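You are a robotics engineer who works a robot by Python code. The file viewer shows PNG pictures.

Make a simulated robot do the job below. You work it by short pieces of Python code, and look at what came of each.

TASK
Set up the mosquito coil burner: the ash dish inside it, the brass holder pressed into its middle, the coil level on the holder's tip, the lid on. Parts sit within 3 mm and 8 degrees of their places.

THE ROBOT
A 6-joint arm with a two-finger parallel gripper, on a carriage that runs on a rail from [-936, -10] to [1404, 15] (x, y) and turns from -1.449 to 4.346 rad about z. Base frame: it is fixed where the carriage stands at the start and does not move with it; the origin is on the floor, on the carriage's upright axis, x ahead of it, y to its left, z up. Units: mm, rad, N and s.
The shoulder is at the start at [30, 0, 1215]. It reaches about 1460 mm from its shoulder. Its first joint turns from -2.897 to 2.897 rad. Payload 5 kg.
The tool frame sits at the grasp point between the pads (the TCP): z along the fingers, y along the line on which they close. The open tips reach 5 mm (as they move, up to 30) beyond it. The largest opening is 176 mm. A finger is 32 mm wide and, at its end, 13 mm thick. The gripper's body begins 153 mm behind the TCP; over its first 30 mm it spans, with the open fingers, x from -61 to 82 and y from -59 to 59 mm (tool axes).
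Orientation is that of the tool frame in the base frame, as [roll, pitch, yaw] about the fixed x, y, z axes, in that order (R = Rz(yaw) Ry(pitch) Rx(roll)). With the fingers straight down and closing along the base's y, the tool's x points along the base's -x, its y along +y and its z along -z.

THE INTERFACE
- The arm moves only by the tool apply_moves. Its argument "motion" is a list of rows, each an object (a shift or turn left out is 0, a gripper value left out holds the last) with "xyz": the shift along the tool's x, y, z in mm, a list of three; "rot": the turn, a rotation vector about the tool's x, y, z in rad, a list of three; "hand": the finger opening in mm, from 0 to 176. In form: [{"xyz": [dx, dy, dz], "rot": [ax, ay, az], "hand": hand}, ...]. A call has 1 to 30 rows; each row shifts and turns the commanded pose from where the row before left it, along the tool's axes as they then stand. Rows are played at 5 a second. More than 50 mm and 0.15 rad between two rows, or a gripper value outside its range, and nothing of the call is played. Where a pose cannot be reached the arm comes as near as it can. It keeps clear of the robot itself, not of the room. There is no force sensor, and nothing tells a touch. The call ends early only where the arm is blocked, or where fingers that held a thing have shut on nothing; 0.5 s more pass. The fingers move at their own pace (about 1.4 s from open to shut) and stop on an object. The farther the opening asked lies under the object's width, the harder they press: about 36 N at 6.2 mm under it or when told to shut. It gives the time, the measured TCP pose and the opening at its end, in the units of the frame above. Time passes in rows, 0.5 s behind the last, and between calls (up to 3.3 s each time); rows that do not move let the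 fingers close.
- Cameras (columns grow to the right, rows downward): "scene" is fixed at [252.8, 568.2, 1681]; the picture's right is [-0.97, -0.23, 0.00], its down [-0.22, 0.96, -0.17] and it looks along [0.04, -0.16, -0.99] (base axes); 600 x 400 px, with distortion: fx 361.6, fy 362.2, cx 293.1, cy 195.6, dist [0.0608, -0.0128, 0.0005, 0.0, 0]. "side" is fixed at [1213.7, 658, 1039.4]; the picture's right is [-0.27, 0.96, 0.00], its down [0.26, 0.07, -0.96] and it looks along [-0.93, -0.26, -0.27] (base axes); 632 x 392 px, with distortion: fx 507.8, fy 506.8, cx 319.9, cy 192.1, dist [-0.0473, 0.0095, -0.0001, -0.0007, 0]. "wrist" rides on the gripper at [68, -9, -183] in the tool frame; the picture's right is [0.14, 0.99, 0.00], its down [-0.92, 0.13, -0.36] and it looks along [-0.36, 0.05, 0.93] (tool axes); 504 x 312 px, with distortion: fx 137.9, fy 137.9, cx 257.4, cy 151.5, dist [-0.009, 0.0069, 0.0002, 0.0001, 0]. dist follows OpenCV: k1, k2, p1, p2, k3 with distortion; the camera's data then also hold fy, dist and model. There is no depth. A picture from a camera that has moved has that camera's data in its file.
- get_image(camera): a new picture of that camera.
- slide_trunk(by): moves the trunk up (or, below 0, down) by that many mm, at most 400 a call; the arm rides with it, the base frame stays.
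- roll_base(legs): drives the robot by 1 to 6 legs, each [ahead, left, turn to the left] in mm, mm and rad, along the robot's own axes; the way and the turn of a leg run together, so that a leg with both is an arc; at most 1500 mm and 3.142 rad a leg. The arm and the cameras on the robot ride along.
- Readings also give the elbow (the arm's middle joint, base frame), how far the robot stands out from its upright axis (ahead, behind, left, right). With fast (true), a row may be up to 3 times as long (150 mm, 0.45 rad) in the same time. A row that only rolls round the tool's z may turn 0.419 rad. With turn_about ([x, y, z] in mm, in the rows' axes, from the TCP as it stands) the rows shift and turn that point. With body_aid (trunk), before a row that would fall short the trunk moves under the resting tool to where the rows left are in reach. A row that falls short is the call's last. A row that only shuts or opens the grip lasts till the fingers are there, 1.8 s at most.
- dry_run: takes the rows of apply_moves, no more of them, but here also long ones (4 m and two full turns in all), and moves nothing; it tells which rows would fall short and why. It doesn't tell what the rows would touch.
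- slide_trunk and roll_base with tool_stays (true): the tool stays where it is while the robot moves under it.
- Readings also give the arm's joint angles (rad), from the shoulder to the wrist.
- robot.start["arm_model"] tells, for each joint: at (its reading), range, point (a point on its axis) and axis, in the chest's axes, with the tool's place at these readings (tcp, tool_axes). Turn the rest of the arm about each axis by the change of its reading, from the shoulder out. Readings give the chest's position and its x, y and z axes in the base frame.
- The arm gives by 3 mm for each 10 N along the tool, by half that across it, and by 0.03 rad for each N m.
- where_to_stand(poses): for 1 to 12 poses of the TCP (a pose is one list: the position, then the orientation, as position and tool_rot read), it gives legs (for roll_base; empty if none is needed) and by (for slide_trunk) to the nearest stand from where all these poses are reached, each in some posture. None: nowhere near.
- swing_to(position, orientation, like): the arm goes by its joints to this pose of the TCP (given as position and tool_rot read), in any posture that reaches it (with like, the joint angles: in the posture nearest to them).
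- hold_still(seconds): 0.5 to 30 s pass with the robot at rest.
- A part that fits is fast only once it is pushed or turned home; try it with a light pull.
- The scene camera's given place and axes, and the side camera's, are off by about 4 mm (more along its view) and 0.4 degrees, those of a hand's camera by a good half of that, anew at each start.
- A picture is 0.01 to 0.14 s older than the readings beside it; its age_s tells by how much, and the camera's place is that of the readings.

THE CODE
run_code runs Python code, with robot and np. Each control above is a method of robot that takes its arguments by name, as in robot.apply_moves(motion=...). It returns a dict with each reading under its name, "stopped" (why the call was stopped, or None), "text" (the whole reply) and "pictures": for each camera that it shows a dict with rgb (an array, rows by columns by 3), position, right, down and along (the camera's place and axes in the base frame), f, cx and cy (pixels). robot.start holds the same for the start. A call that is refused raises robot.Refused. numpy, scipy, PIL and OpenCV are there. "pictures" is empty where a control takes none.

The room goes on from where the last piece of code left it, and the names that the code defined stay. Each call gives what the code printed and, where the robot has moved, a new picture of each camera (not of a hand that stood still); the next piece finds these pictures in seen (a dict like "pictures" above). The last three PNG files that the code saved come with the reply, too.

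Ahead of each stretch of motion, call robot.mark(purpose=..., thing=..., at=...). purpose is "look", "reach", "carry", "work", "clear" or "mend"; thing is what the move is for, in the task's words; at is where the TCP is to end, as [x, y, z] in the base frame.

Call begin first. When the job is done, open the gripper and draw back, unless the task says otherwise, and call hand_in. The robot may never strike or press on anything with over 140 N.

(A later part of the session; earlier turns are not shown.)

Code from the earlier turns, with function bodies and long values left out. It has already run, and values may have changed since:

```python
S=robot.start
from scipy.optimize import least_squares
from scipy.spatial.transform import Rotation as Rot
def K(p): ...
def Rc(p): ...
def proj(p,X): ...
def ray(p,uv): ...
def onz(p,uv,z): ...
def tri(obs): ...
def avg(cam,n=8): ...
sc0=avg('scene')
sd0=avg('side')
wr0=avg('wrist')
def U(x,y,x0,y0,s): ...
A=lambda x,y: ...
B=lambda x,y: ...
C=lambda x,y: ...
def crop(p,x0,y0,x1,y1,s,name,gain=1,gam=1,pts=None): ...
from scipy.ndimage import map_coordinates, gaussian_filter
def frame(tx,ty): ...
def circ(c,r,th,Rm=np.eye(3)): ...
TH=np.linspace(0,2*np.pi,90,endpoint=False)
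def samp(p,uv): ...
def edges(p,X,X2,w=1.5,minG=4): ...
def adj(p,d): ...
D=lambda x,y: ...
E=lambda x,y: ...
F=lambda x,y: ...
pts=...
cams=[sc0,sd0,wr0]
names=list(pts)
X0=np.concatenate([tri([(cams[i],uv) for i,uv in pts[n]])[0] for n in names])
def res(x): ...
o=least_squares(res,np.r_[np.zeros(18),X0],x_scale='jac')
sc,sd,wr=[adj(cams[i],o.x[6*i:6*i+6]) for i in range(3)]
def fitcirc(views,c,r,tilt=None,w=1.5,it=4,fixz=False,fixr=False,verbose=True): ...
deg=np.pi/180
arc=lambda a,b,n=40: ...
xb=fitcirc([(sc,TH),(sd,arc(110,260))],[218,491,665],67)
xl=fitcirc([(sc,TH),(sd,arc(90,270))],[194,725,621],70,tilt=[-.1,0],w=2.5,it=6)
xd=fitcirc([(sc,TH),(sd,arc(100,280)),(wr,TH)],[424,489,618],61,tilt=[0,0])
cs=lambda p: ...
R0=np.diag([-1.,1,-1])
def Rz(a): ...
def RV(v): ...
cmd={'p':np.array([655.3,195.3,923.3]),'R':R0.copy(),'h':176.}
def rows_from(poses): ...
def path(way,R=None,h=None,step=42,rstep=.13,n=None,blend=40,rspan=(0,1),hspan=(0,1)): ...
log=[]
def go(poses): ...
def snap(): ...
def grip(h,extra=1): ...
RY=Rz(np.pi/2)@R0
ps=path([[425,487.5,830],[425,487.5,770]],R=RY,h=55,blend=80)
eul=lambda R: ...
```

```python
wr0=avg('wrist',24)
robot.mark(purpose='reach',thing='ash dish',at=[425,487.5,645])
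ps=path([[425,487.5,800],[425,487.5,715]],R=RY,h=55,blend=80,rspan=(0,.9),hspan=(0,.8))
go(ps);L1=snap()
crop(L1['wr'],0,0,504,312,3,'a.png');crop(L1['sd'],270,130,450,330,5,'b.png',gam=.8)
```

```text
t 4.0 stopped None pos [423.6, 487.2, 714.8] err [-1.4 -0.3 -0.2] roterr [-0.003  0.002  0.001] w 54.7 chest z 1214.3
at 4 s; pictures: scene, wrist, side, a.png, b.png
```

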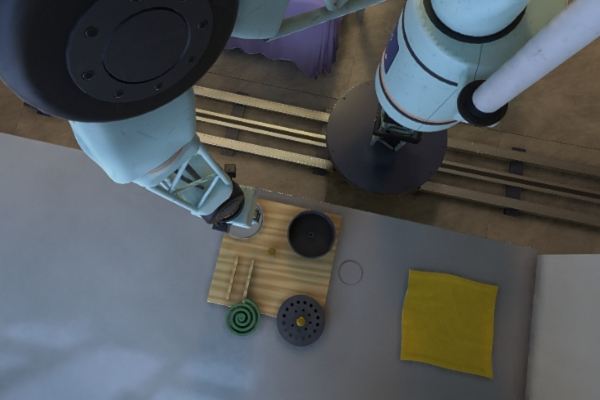

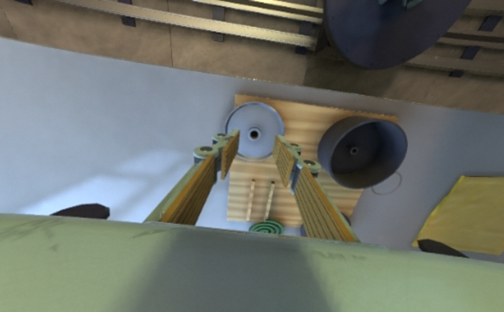

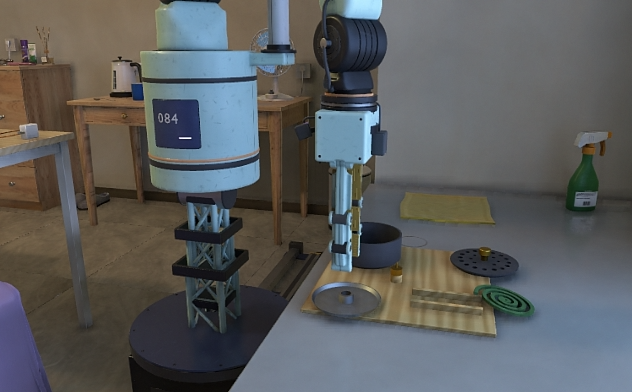

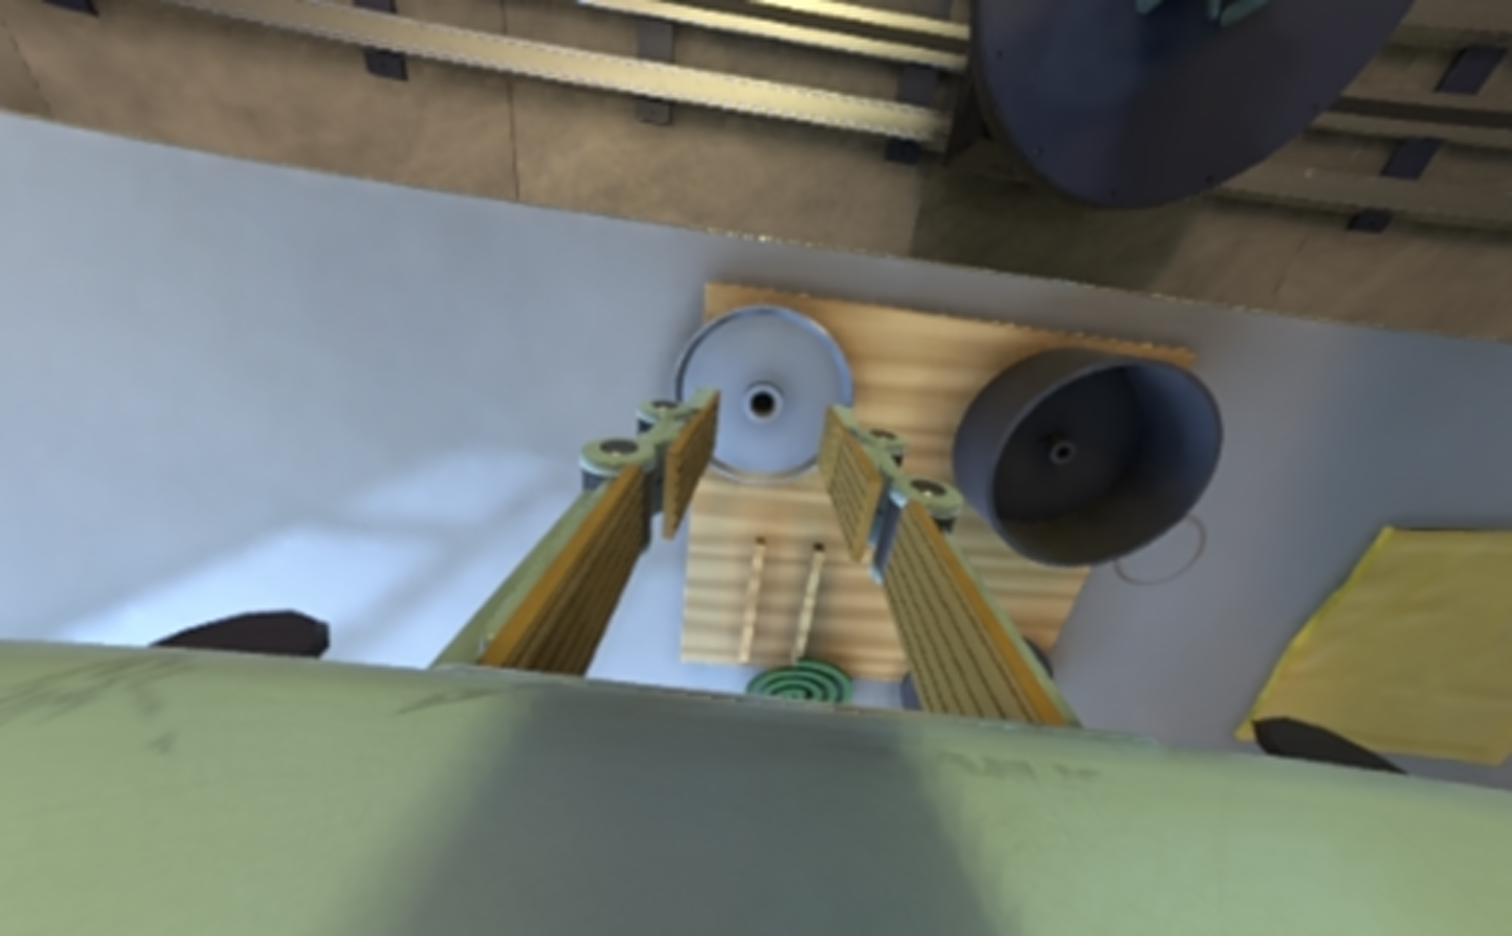

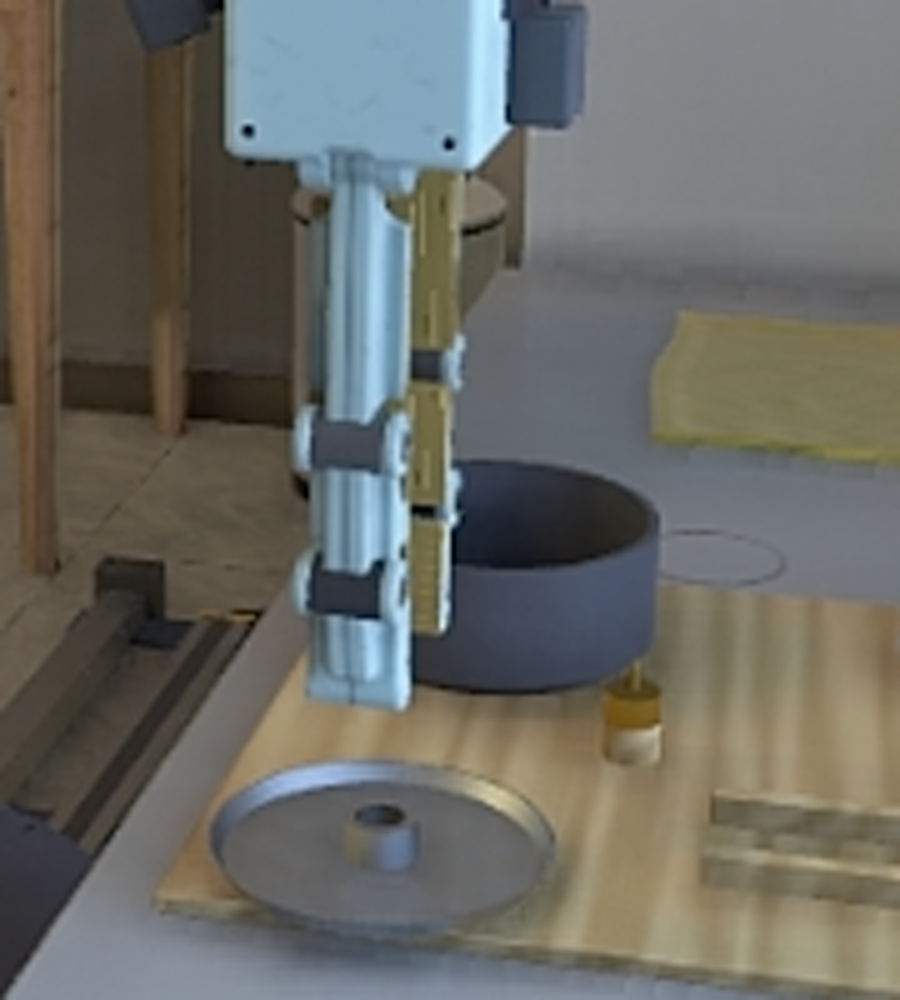

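```python
L0={'pm':np.array(S['position']),'Rm':Rot.from_euler('xyz',S['tool_rot']).as_matrix(),'wr':wr0,'sd':sd0,'sc':sc0}
for L in (L0,L1):
    print(L['Rm'].T@(L['wr']['position']-L['pm']),'\n',Rc(L['wr'])@L['Rm'])
crop(L1['wr'],210,88,310,178,12,'a.png')
crop(L1['wr'],310,105,415,195,12,'b.png',gam=.6)
crop(L1['sd'],320,225,380,310,12,'c.png',gam=.9)
```

```text
[  67.522   -9.869 -184.262] 
 [[ 0.137  0.991 -0.001]
 [-0.923  0.128 -0.364]
 [-0.36   0.051  0.932]]
[  67.66   -11.354 -183.516] 
 [[ 0.139  0.99   0.   ]
 [-0.923  0.13  -0.363]
 [-0.36   0.05   0.932]]
at 4 s; pictures: a.png, b.png, c.png
```

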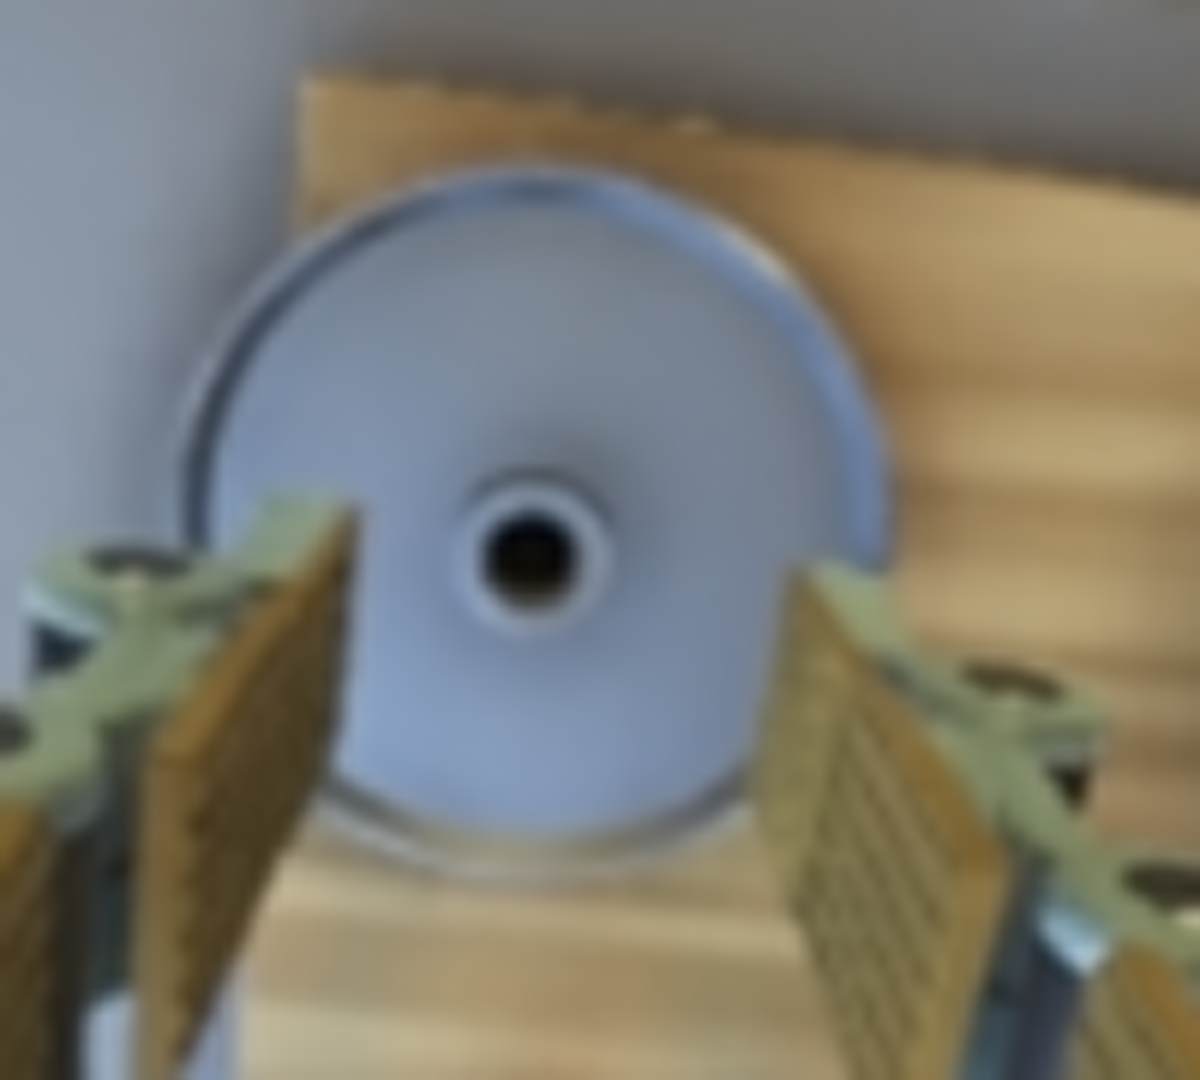

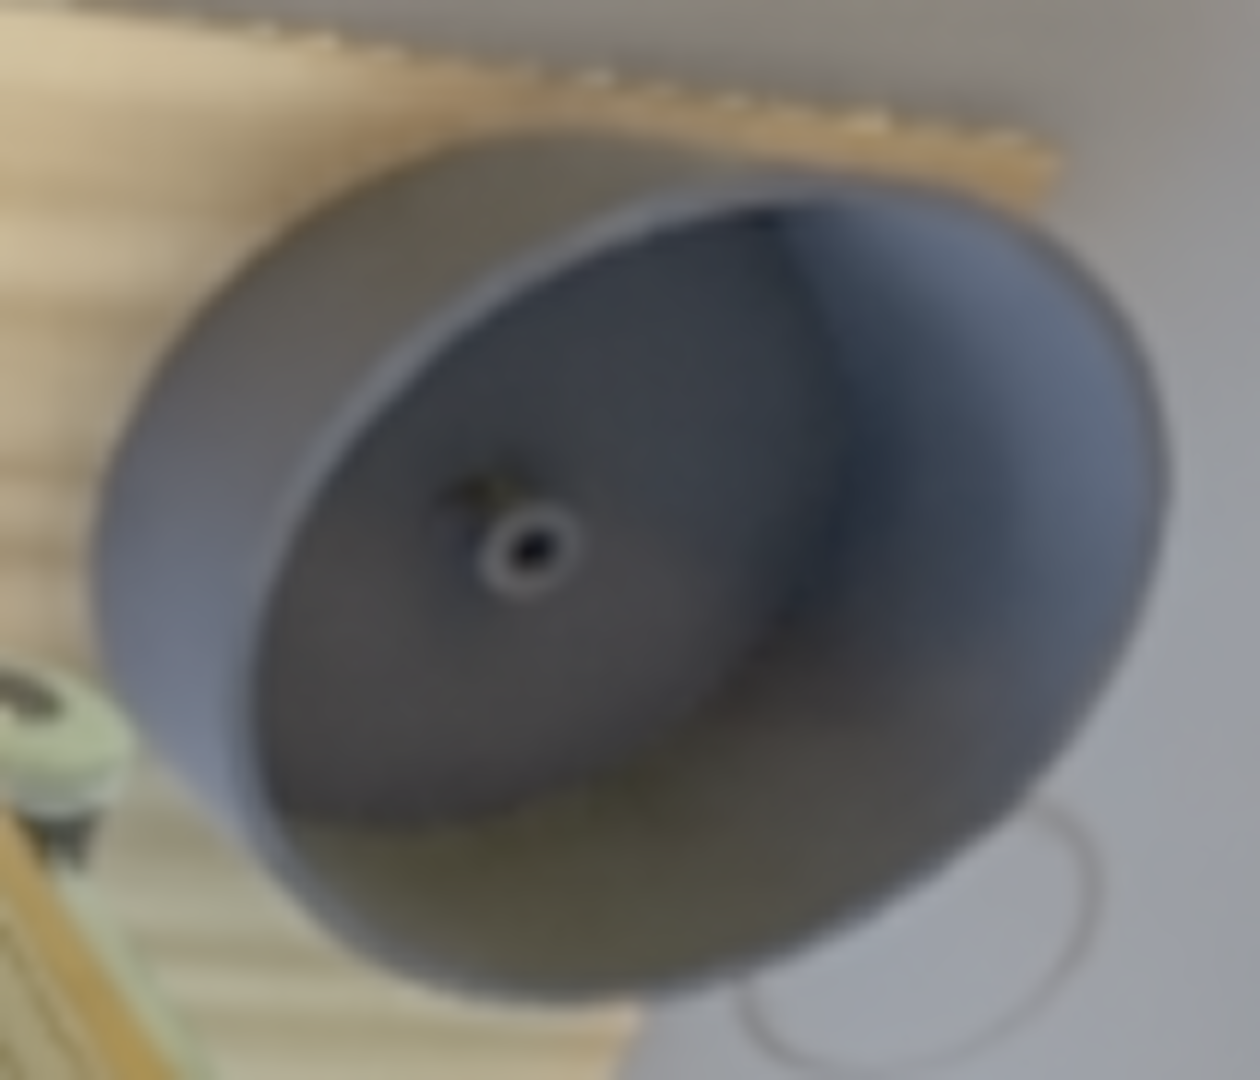

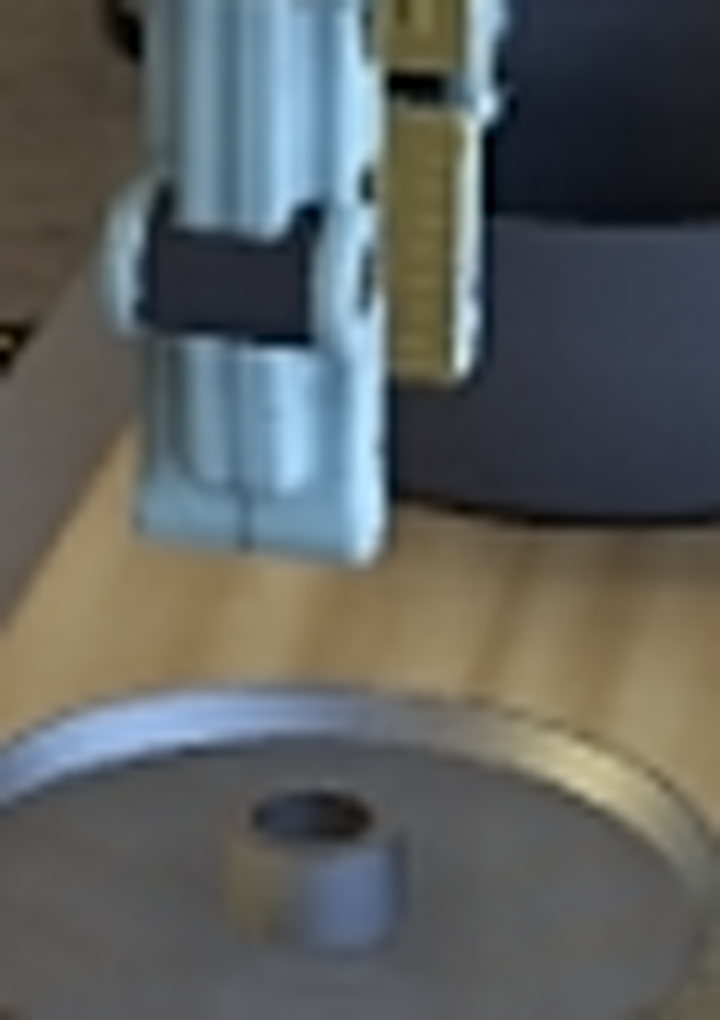

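```python
crop(wr0,120,115,210,195,12,'a.png')
crop(wr0,300,135,390,215,12,'b.png',gam=.7)
crop(sd0,10,100,180,160,8,'c.png',gam=.9)
```

```text
at 4 s; pictures: a.png, b.png, c.png
```

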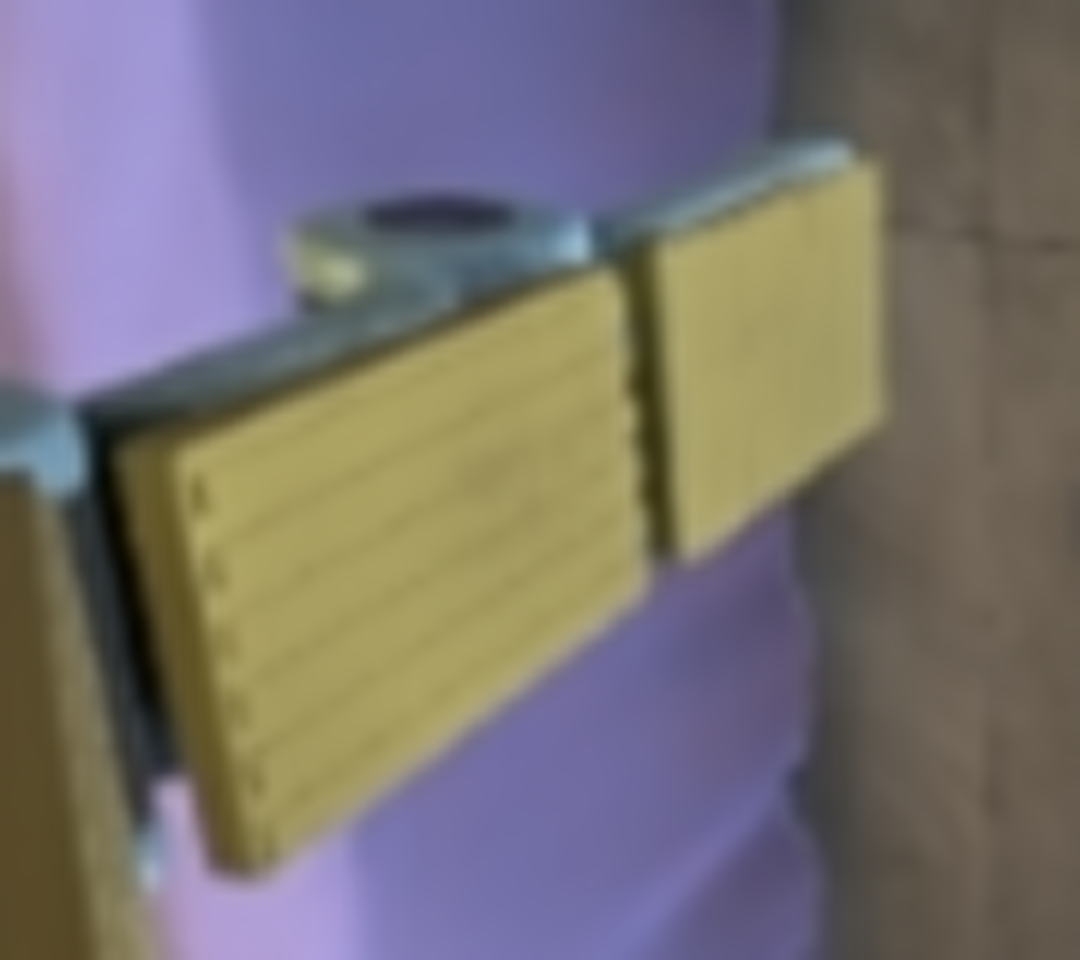

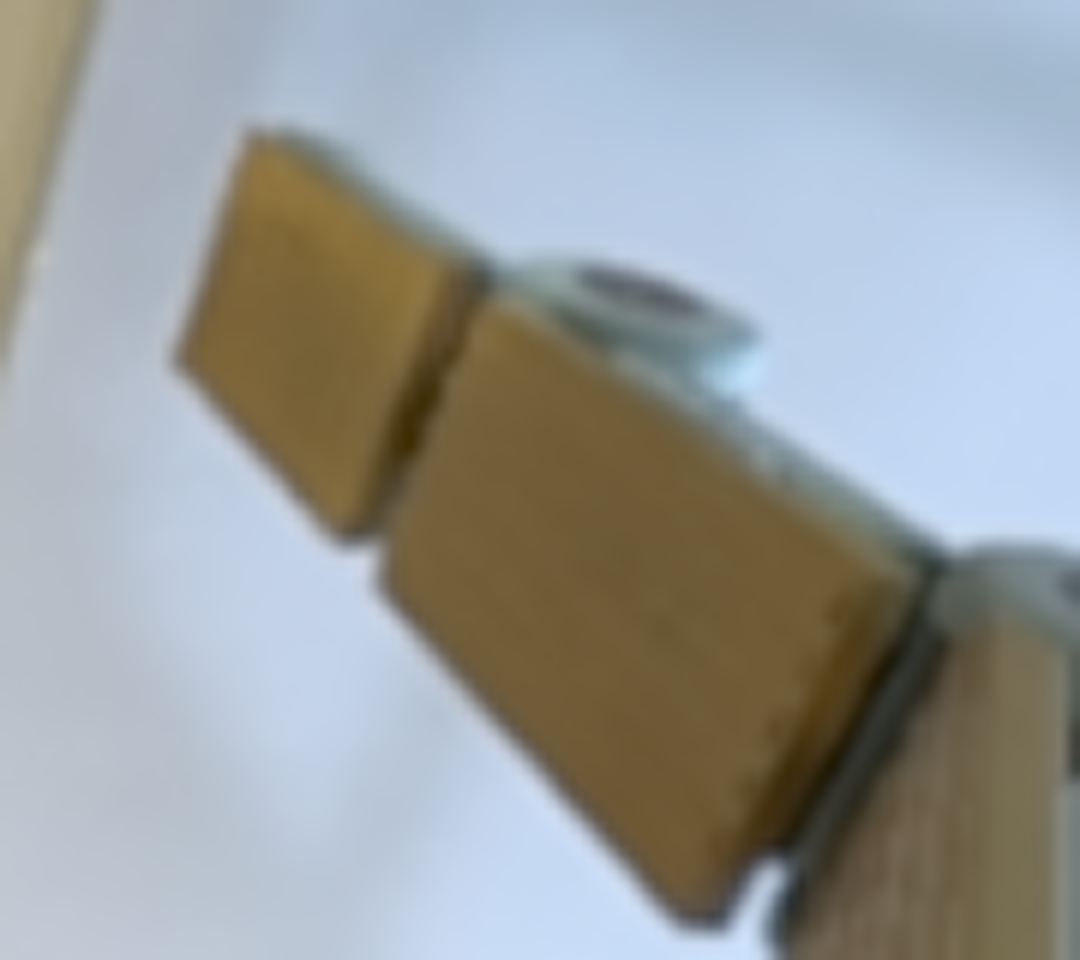

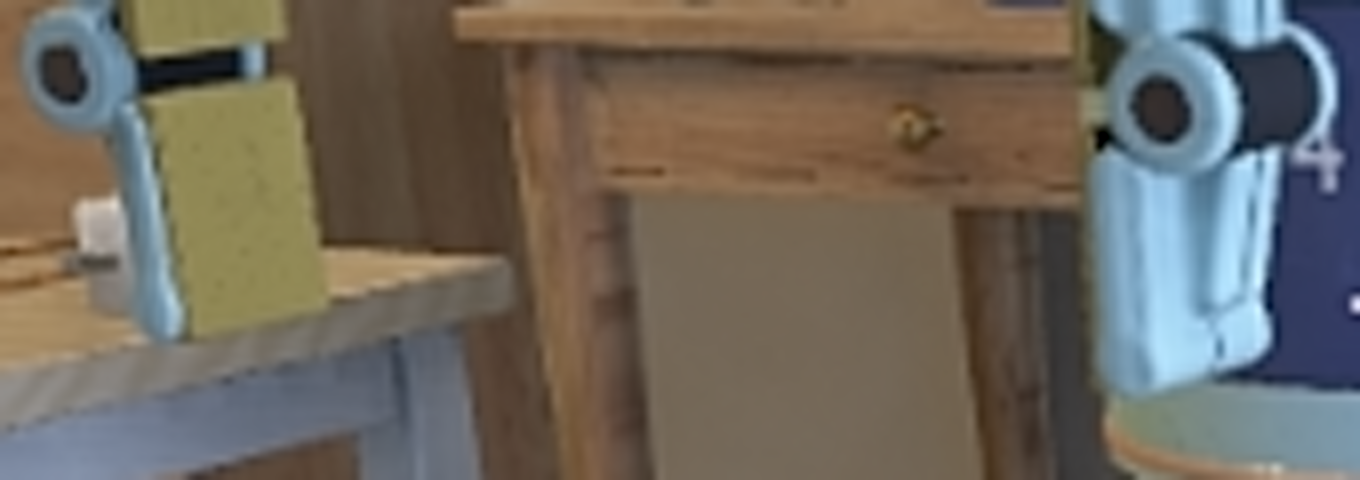

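```python
L0['p']=np.array([655.3,195.3,923.3]);L0['R']=R0
views={0:L0,1:L1}
Wa=lambda x,y:U(x,y,210,88,12);Wb=lambda x,y:U(x,y,310,105,12);Sc=lambda x,y:U(x,y,320,225,12);W3=lambda x,y:U(x,y,0,0,3)
Oa=lambda x,y:U(x,y,120,115,12);Ob=lambda x,y:U(x,y,300,135,12);Oc=lambda x,y:U(x,y,10,100,8)
PT={n:[(('sc','sd',0)[i],uv,.35) for i,uv in v] for n,v in pts.items()}
PT['boss']=[(c,uv,.2) for c,uv,_ in PT['boss']]+[(1,Wa(532,558),.2)]
PT['c2']+=[(1,Wa(302,72),.35)];PT['c1']+=[(1,W3(681,660),.5)]
PT['post']=[('sc',U(436,459,280,202,14),.15),(1,Wb(531,549),.15)]
PT['c3']=[('sc',A(884,216),.4),(1,Wb(1068,148),.5)]
PT['r1']+=[(1,W3(761,544),.5)];PT['r2']+=[(1,W3(819,551),.5)]
# tool points: (view, cam, sx, sy, width, uv, sigma)
TP=[(0,'w',1,-1,176,Oa(880,160),.3),(0,'w',-1,-1,176,Oa(886,420),.3),(0,'w',1,1,176,Ob(246,128),.3),(0,'w',-1,1,176,Ob(172,362),.3),
(0,'sd',-1,-1,176,Oc(195,335),.5),(0,'sd',1,-1,176,Oc(331,308),.5),
(1,'w',1,-1,54.8,Wa(360,505),.3),(1,'w',-1,-1,54.8,Wa(343,725),.7),(1,'w',1,1,54.8,Wa(790,565),.3),(1,'w',-1,1,54.8,Wa(750,785),.7),
(1,'sd',-1,1,54.8,Sc(448,382),.4)]
Rn=Rc(L1['wr'])@L1['Rm'];pn=np.array([68,-9.3,-183.3])
def camtool(m):
    q=dict(wr0);q['position']=pn+m[:3];q['right'],q['down'],q['along']=Rn@RV(m[3:]).T;return q
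def place(ct,p,R,img):
    q=dict(img);q['position']=p+R@ct['position'];q['right'],q['down'],q['along']=Rc(ct)@R.T;return q
def bundle(extra=None,show=True):
    global sc,sd,CT,PX,ZT,WX
    vs=list(views);ns=list(PT);ws=sorted({t[4] for t in TP})
    c0={'sc':sc0,'sd':sd0,**{v:views[v]['wr'] for v in vs}}
    X0=np.concatenate([tri([(c0[c],uv) for c,uv,s in PT[n]])[0] for n in ns])
    i1=27;i2=i1+6*len(vs);i3=i2+3*len(ns)
    def un(x):
        ct=camtool(x[12:18]+x[18:24]);cs={'sc':adj(sc0,x[:6]),'sd':adj(sd0,x[6:12])};T={}
        for k,v in enumerate(vs):
            d=x[i1+6*k:i1+6*k+6];T[v]=(views[v]['pm']+d[:3],RV(d[3:])@views[v]['Rm']);cs[v]=place(ct,*T[v],views[v]['wr'])
        return ct,cs,T,{n:x[i2+3*k:i2+3*k+3] for k,n in enumerate(ns)},dict(zip(ws,x[i3+1:])),x[i3]
    def f(x,pr=False):
        ct,cs,T,P,Z,wx=un(x);cn=camtool(x[18:24])
        r=[x[0:3]/3,x[3:6]/.005,x[6:9]/3,x[9:12]/.005,x[12:15]/1.8,x[15:18]/.003,(x[18:21]+pn-[68,-9,-183])/.3,x[21:24]/.003,x[24:27]/.5,[(wx-15)/1]]
        for v in vs:
            L=views[v];p,R=T[v];q=place(cn,p,R,L['wr']);k=L.get('contact',1)
            r+=[(p-L['pm'])/.6,Rot.from_matrix(R@L['Rm'].T).as_rotvec()/.0015,(q['position']-L['wr']['position'])/.5,Rot.from_matrix(Rc(q).T@Rc(L['wr'])).as_rotvec()/.0015,(p-L['p']-x[24:27])/.7/k,Rot.from_matrix(R@L['R'].T).as_rotvec()/.004/k]
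        for n in ns:
            for c,uv,s in PT[n]:
                r.append((proj(cs[c],P[n])[0]-uv)/s)
                if pr and np.abs(r[-1]).max()>2:print('  big',n,c,r[-1]*s)
        for v,c,sx,sy,w,uv,s in TP:
            X=np.array([sx*wx,sy*w/2,Z[w]])
            r.append(((proj(ct,X) if c=='w' else proj(cs[c],T[v][0]+T[v][1]@X))[0]-uv)/s)
            if pr and np.abs(r[-1]).max()>2:print('  big',v,c,sx,sy,r[-1]*s)
        r.append(np.array([P['c1'][2]-P['c2'][2],P['c3'][2]-P['c2'][2],P['r1'][2]-P['r2'][2],P['r1'][2]-P['r3'][2]])/.2)
        return np.concatenate(r)
    o=least_squares(f,np.r_[np.zeros(i2),X0,15,[20]*len(ws)],x_scale='jac',loss='soft_l1',f_scale=1.5)
    CT,cs,T,PX,ZT,WX=un(o.x);sc,sd=cs['sc'],cs['sd']
    for v in vs:views[v]['W']=cs[v];views[v]['T']=T[v]
    if show:
        f(o.x,True);print('cost',o.cost,len(o.fun));print(o.x[:24].reshape(4,6)*[1,1,1,1e3,1e3,1e3],o.x[24:27])
        for v in vs:print(v,'true-cmd',T[v][0]-views[v]['p'],Rot.from_matrix(T[v][1]@views[v]['R'].T).as_rotvec())
        for n in ns:print(n,PX[n])
        print('tips',ZT,WX)
bundle()
W1=L1['W'];W0=L0['W']
xb=fitcirc([(sc,TH),(sd,arc(100,270)),(W1,arc(90,250))],[219,491,666],67)
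xbi=fitcirc([(sd,arc(-40,60)),(W1,arc(-80,50))],xb[:3],64)
xbf=fitcirc([(sc,arc(200,300)),(W1,arc(100,240))],[xb[0],xb[1],619],64,fixr=True)
xbo=fitcirc([(sc,TH[::3]),(W1,TH[::2]),(sd,TH[::3])],PX['boss'],8.5)
xbo2=fitcirc([(W1,TH[::2])],PX['boss'],12.5,fixz=True,w=1)
```

```text
big r1 sd [-0.337  0.709]
  big r1 0 [ 0.898 -0.5  ]
cost 25.886820473485017 158
[[ 1.297 -0.766  0.498 -0.842 -6.037 -4.43 ]
 [ 1.373  2.496  3.592  0.115 -1.197 -2.321]
 [-3.202  1.628  1.335 -1.13  -0.133  0.211]
 [-0.17   0.04   0.1   -0.173 -0.327  0.691]] [ 0.086 -0.046  0.153]
0 true-cmd [0.396 0.056 0.606] [ 0. -0.  0.]
1 true-cmd [-0.043 -0.243  0.031] [-0.003  0.002  0.001]
boss [429.883 489.602 631.403]
knob [202.668 728.576 648.708]
coil [364.904 761.317 621.233]
hold [324.129 563.94  642.179]
c1 [472.141 739.987 614.411]
c2 [475.283 421.065 614.444]
r1 [417.699 601.13  626.241]
r2 [371.522 600.532 626.216]
r3 [415.767 720.306 626.267]
post [225.35  493.31  637.188]
c3 [146.436 417.899 614.45 ]
tips {54.8: np.float64(27.234160843777193), 176: np.float64(1.1185183602170345)} 15.420892769822823
[224.983 493.265 671.162  67.438   0.      0.   ] rms 0.28 [71, 39, 40]
[224.576 493.795 670.607  63.57    0.      0.   ] rms 0.13 [40, 39]
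[225.58  493.844 620.396  64.      0.      0.   ] rms 0.25 [40, 22]
[430.392 489.969 631.568   7.918   0.      0.   ] rms 0.22 [30, 45, 30]
[429.757 490.009 631.403  12.559   0.      0.   ] rms 0.04 [22]
at 4 s; pictures: none, as the robot has not moved
```

```python
robot.mark(purpose='reach',thing='ash dish',at=[430,490,647])
go(path([[430,490,685],[430,490,647]],h=42,n=6,hspan=(0,.6)));L2=snap()
crop(L2['wr'],200,95,320,200,10,'a.png');crop(L2['sd'],305,250,390,325,12,'b.png',gam=.8)
```

```text
t 5.7 stopped None pos [429.3, 489.5, 658.2] err [-0.7 -0.5 11.2] roterr [-0.01   0.009 -0.   ] w 42.8 chest z 1215.6
at 6 s; pictures: scene, wrist, side, a.png, b.png
```

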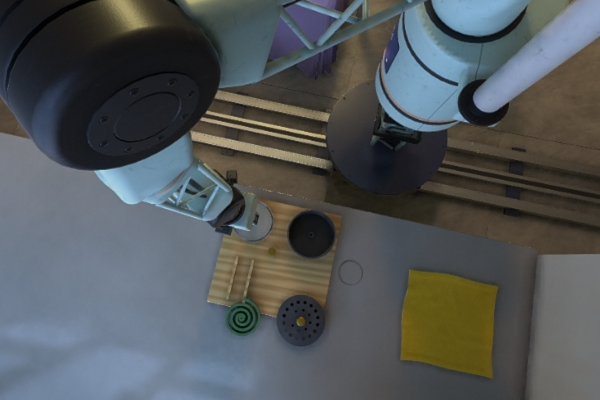

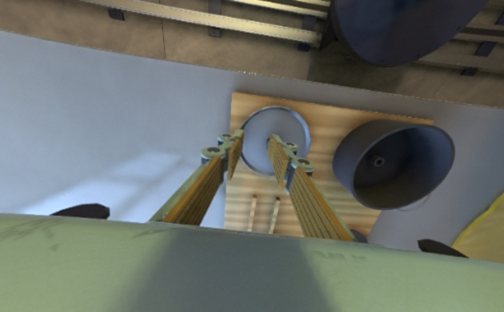

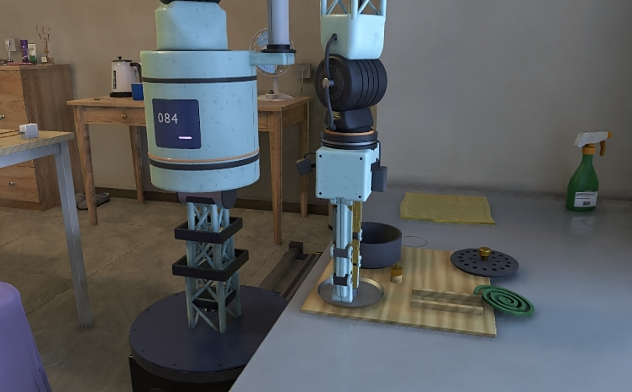

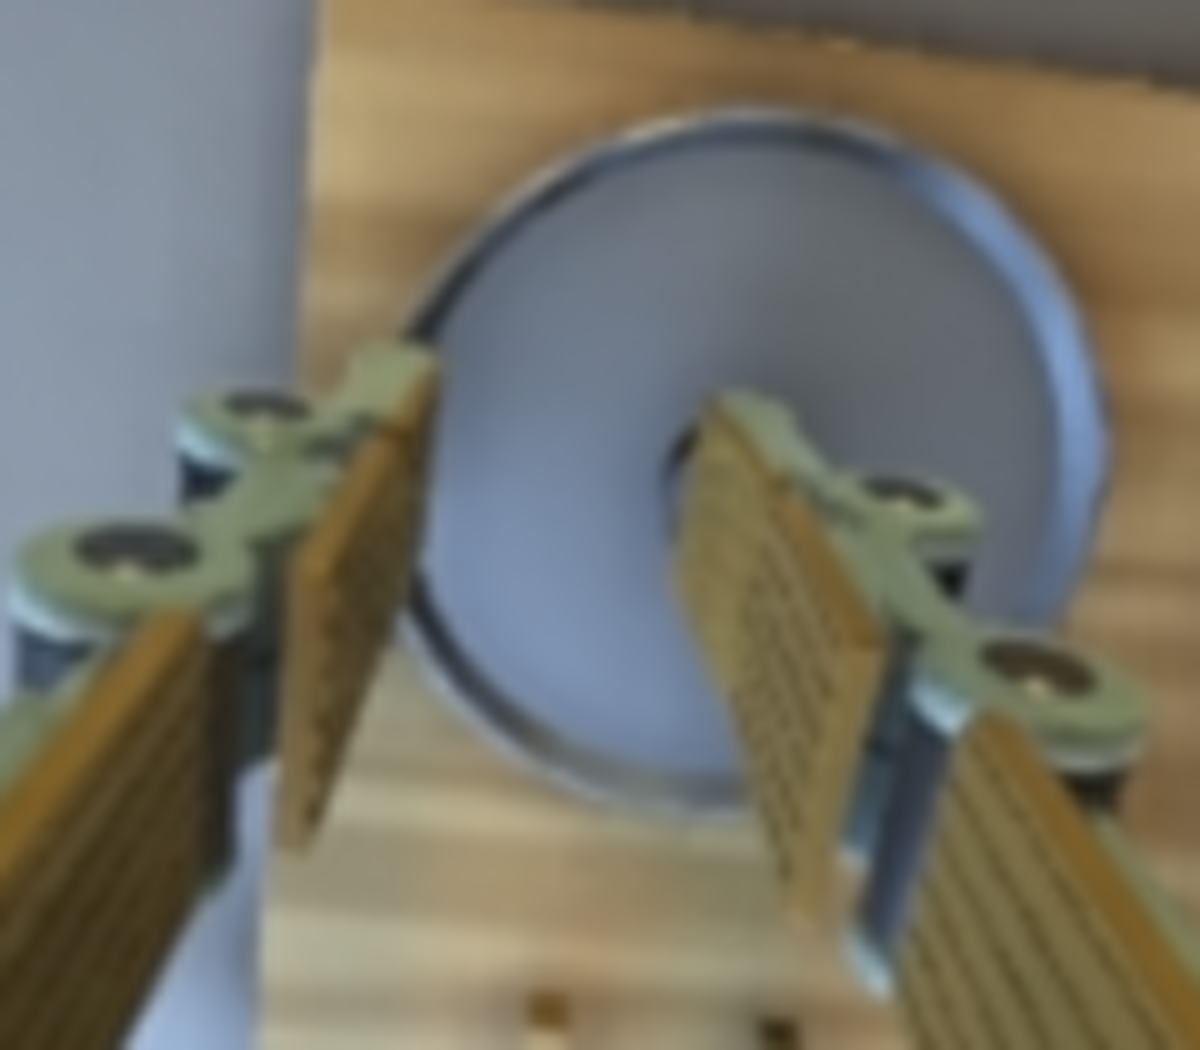

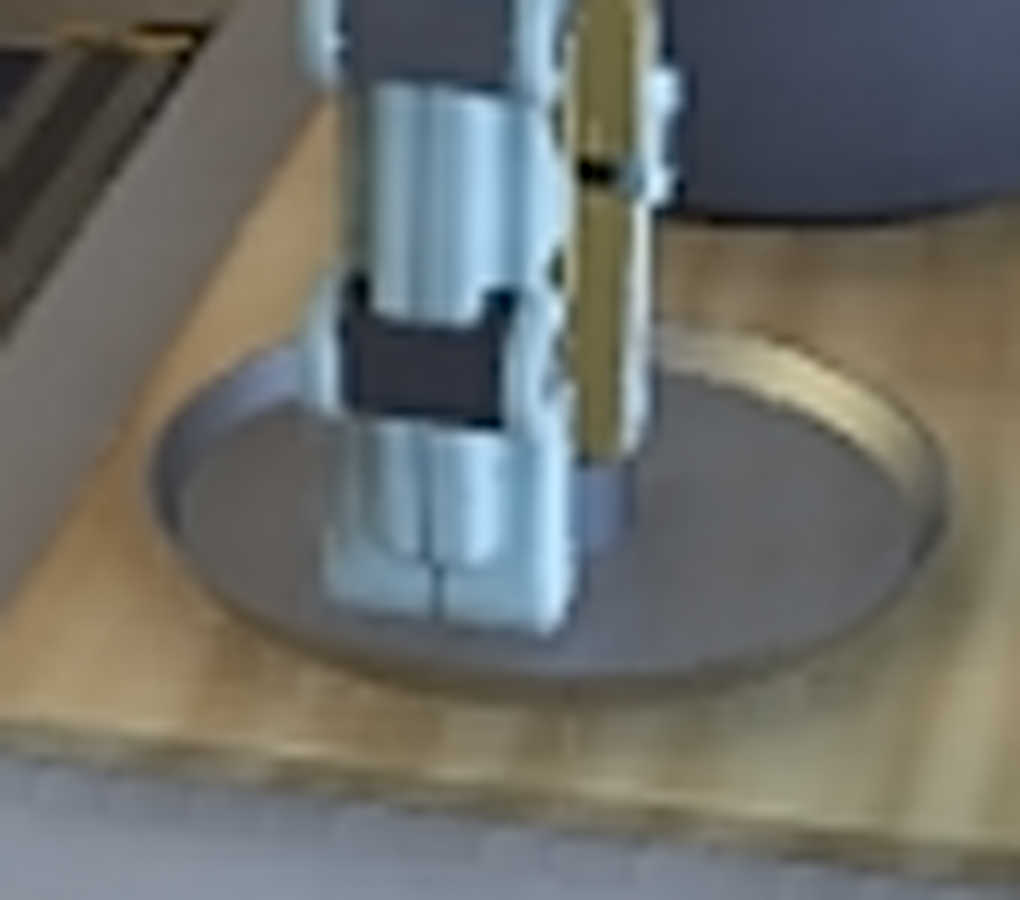

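```python
def est(L,contact=False):
    q=L['wr'];cn=camtool(np.array([-.17,.04,.1,-.00017,-.00033,.0007]))
    R2=Rc(q).T@Rc(cn);Rs=[L['Rm'],R2];w=[1,1]
    if not contact:Rs.append(L['R']);w.append(.15)
    R=Rot.from_matrix(np.array(Rs)).mean(w).as_matrix()
    p2=q['position']-R@cn['position']
    p=(L['pm']+p2)/2 if contact else (L['pm']+p2+L['p'])/3
    L['T']=(p,R);L['W']=place(CT,p,R,q);print('pm-cmd',L['pm']-L['p'],'cam-cmd',p2-L['p'],'rot',Rot.from_matrix(R@L['R'].T).as_rotvec())
    for k,c in(('sc',sc),('sd',sd)):
        z=dict(c);z['rgb']=L[k]['rgb'];z['rgbf']=L[k]['rgbf'];L[k.upper()]=z
    return L['W'],L['SC'],L['SD']
W,SC,SD=est(L2,True)
xd=fitcirc([(W,arc(140,330)),(SD,arc(80,140)),(SD,arc(230,270)),(SC,arc(120,230))],[400,490,623],60.3,w=3,it=6)
xb2=fitcirc([(SC,TH),(SD,arc(100,200)),(W,arc(90,250))],xb[:3],67)
crop(W,200,95,470,220,5,'a.png',pts=[proj(W,circ(xd[:3],xd[3],TH)),proj(W,circ(xb[:3],xb[3],TH)),proj(W,PX['post'])])
crop(SC,195,180,375,360,6,'b.png',pts=[proj(SC,circ(xd[:3],xd[3],TH)),proj(SC,[PX[k] for k in('post','hold','coil','knob','c1','c3')])])
```

```text
pm-cmd [-0.7 -0.5 11.2] cam-cmd [-1.649 -1.472 12.73 ] rot [-0.01   0.009 -0.   ]
[404.979 492.027 625.782  59.824   0.      0.   ] rms 0.37 [10, 40, 40, 40]
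[225.007 493.399 672.416  67.374   0.      0.   ] rms 0.43 [68, 26, 40]
at 6 s; pictures: a.png, b.png
```

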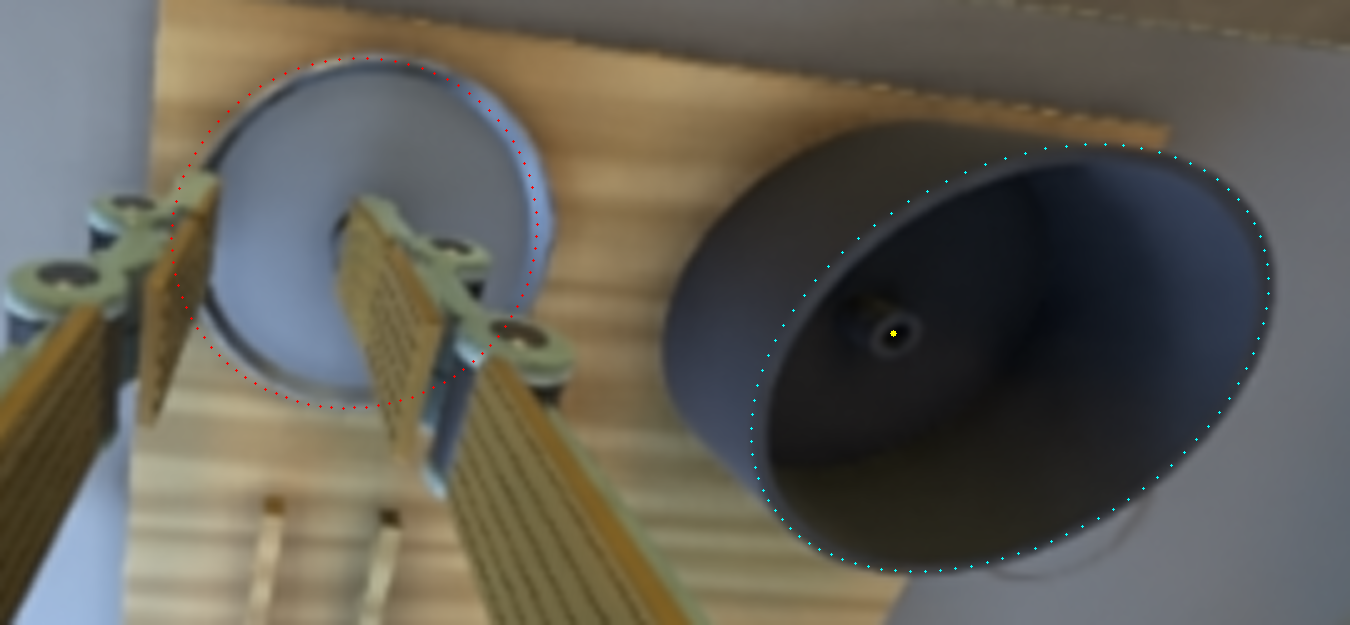

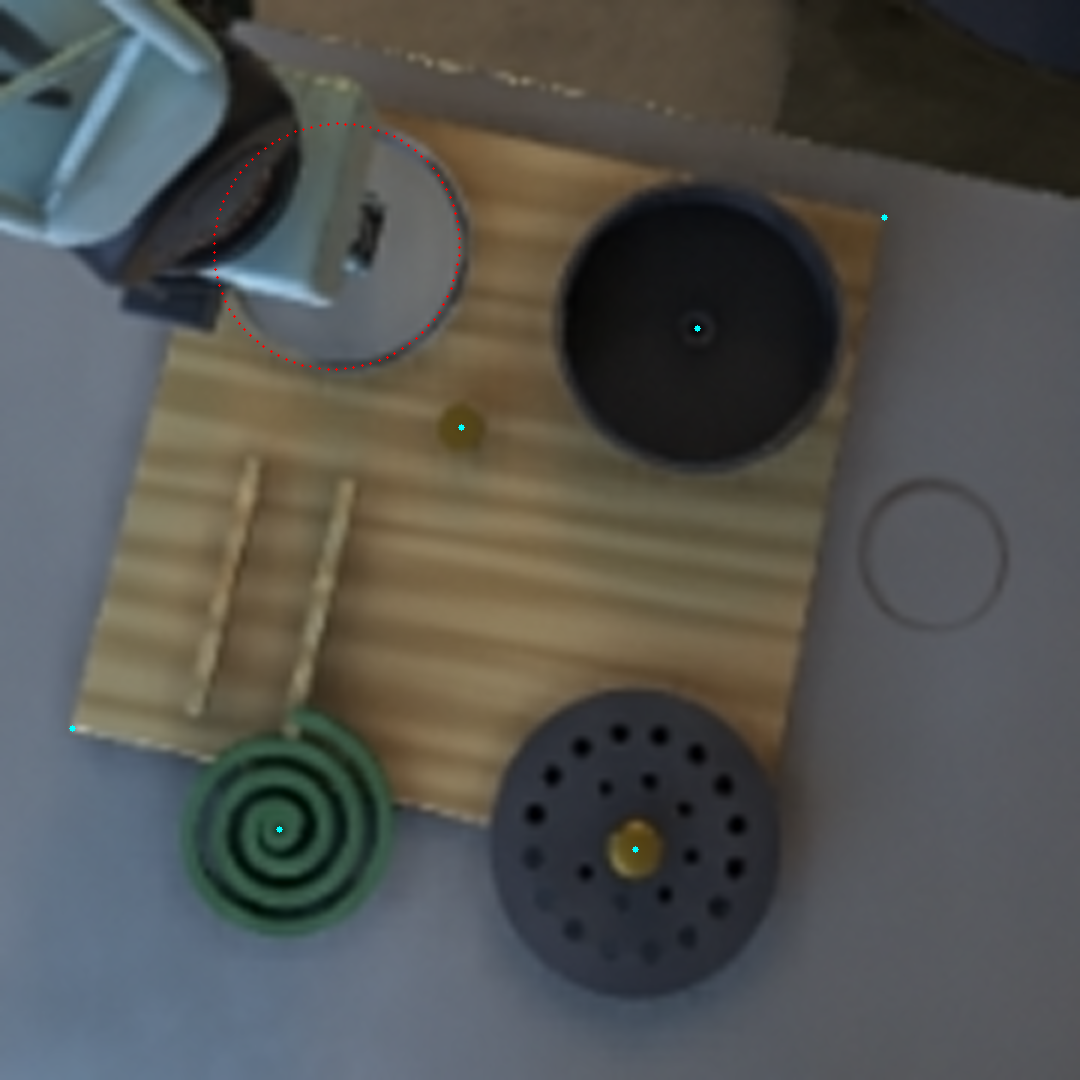

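```python
xd=fitcirc([(W,arc(190,320)),(SD,arc(80,140)),(SD,arc(230,270)),(SC,arc(120,230))],[400,492,623],60.5,w=1,it=4)
robot.mark(purpose='mend',thing='ash dish',at=[xd[0],xd[1],672])
go(path([[430,490,672],[xd[0],xd[1],672]],h=50,n=7,blend=10,hspan=(.5,1)));L3=snap()
W,SC,SD=est(L3,True)
xd=fitcirc([(W,arc(190,330)),(SD,arc(80,140)),(SD,arc(230,270))],xd[:3],60.5,w=1,it=4)
xo=fitcirc([(W,TH)],[xd[0],xd[1],631.4],8,fixz=True)
crop(W,200,95,320,200,10,'a.png',pts=[proj(W,circ(xd[:3],xd[3],TH)),proj(W,circ(xo[:3],xo[3],TH[::3]))])
```

```text
[399.656 491.831 624.741  59.489   0.      0.   ] rms 0.32 [37, 27, 39, 31]
t 7.5 stopped None pos [400.4, 491.2, 673.1] err [ 0.744 -0.631  1.1  ] roterr [-0.001  0.001  0.004] w 49.7 chest z 1215.0
pm-cmd [ 0.744 -0.631  1.1  ] cam-cmd [ 2.287 -0.746  0.441] rot [-0.002 -0.001  0.003]
[398.882 491.54  623.401  60.267   0.      0.   ] rms 0.32 [39, 36, 40]
[400.021 491.593 631.4     7.999   0.      0.   ] rms 0.11 [90]
at 7 s; pictures: scene, wrist, side, a.png
```

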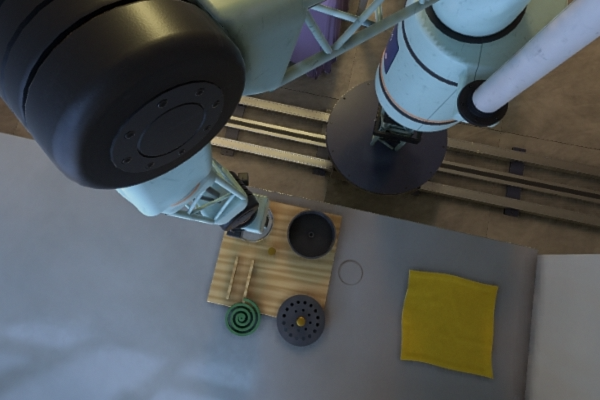

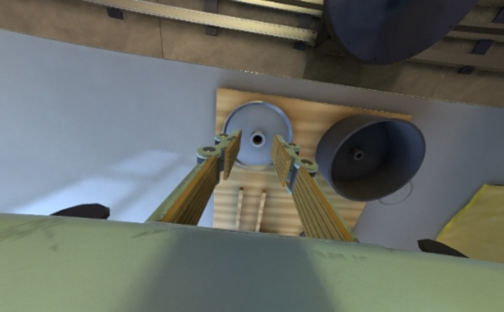

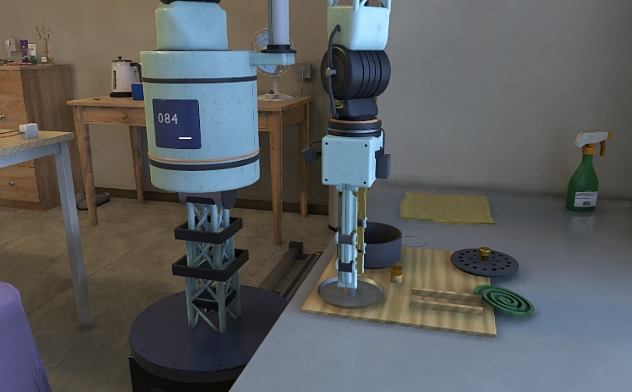

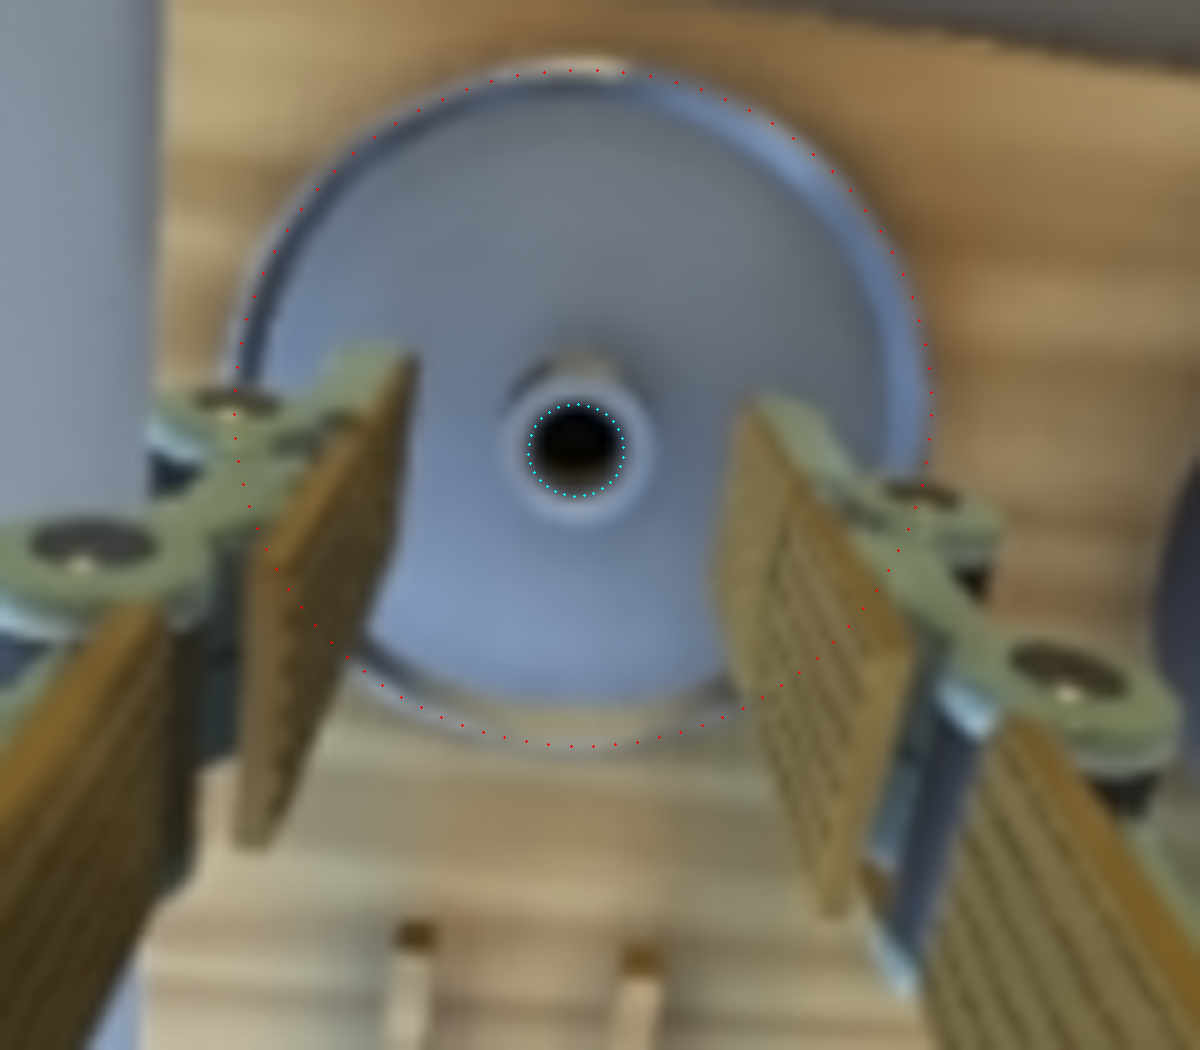

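```python
robot.mark(purpose='reach',thing='ash dish',at=[399.3,491.8,647])
r=go(path([[399.3,491.8,647]],h=40,n=4))
if abs(r['position'][2]-647)<2.5:
    grip(17,0)
L4=snap();W,SC,SD=est(L4,True)
xo=fitcirc([(W,TH)],[399.5,491.6,631.4],8,fixz=True)
print('in tool',L4['T'][1].T@(xo[:3]-L4['T'][0]))
crop(W,200,95,320,200,10,'a.png',pts=[proj(W,circ([xo[0],xo[1],623],60.5,TH)),proj(W,circ(xo[:3],xo[3],TH[::3]))])
crop(SD,305,250,390,325,12,'b.png',gam=.8)
```

```text
t 8.6 stopped None pos [397.5, 492.2, 646.6] err [-1.8  0.4 -0.4] roterr [-0.003  0.003  0.004] w 39.8 chest z 1215.0
t 9.3 stopped None pos [397.5, 492.0, 646.8] err [-1.8  0.2 -0.2] roterr [-0.003  0.001  0.004] w 25.9 chest z 1215.1
pm-cmd [-1.8  0.2 -0.2] cam-cmd [-0.259 -0.429  1.236] rot [-0.004  0.     0.004]
[398.458 491.943 631.4     8.199   0.      0.   ] rms 0.12 [90]
in tool [-0.321 -0.194 16.117]
at 9 s; pictures: scene, wrist, side, a.png, b.png
```

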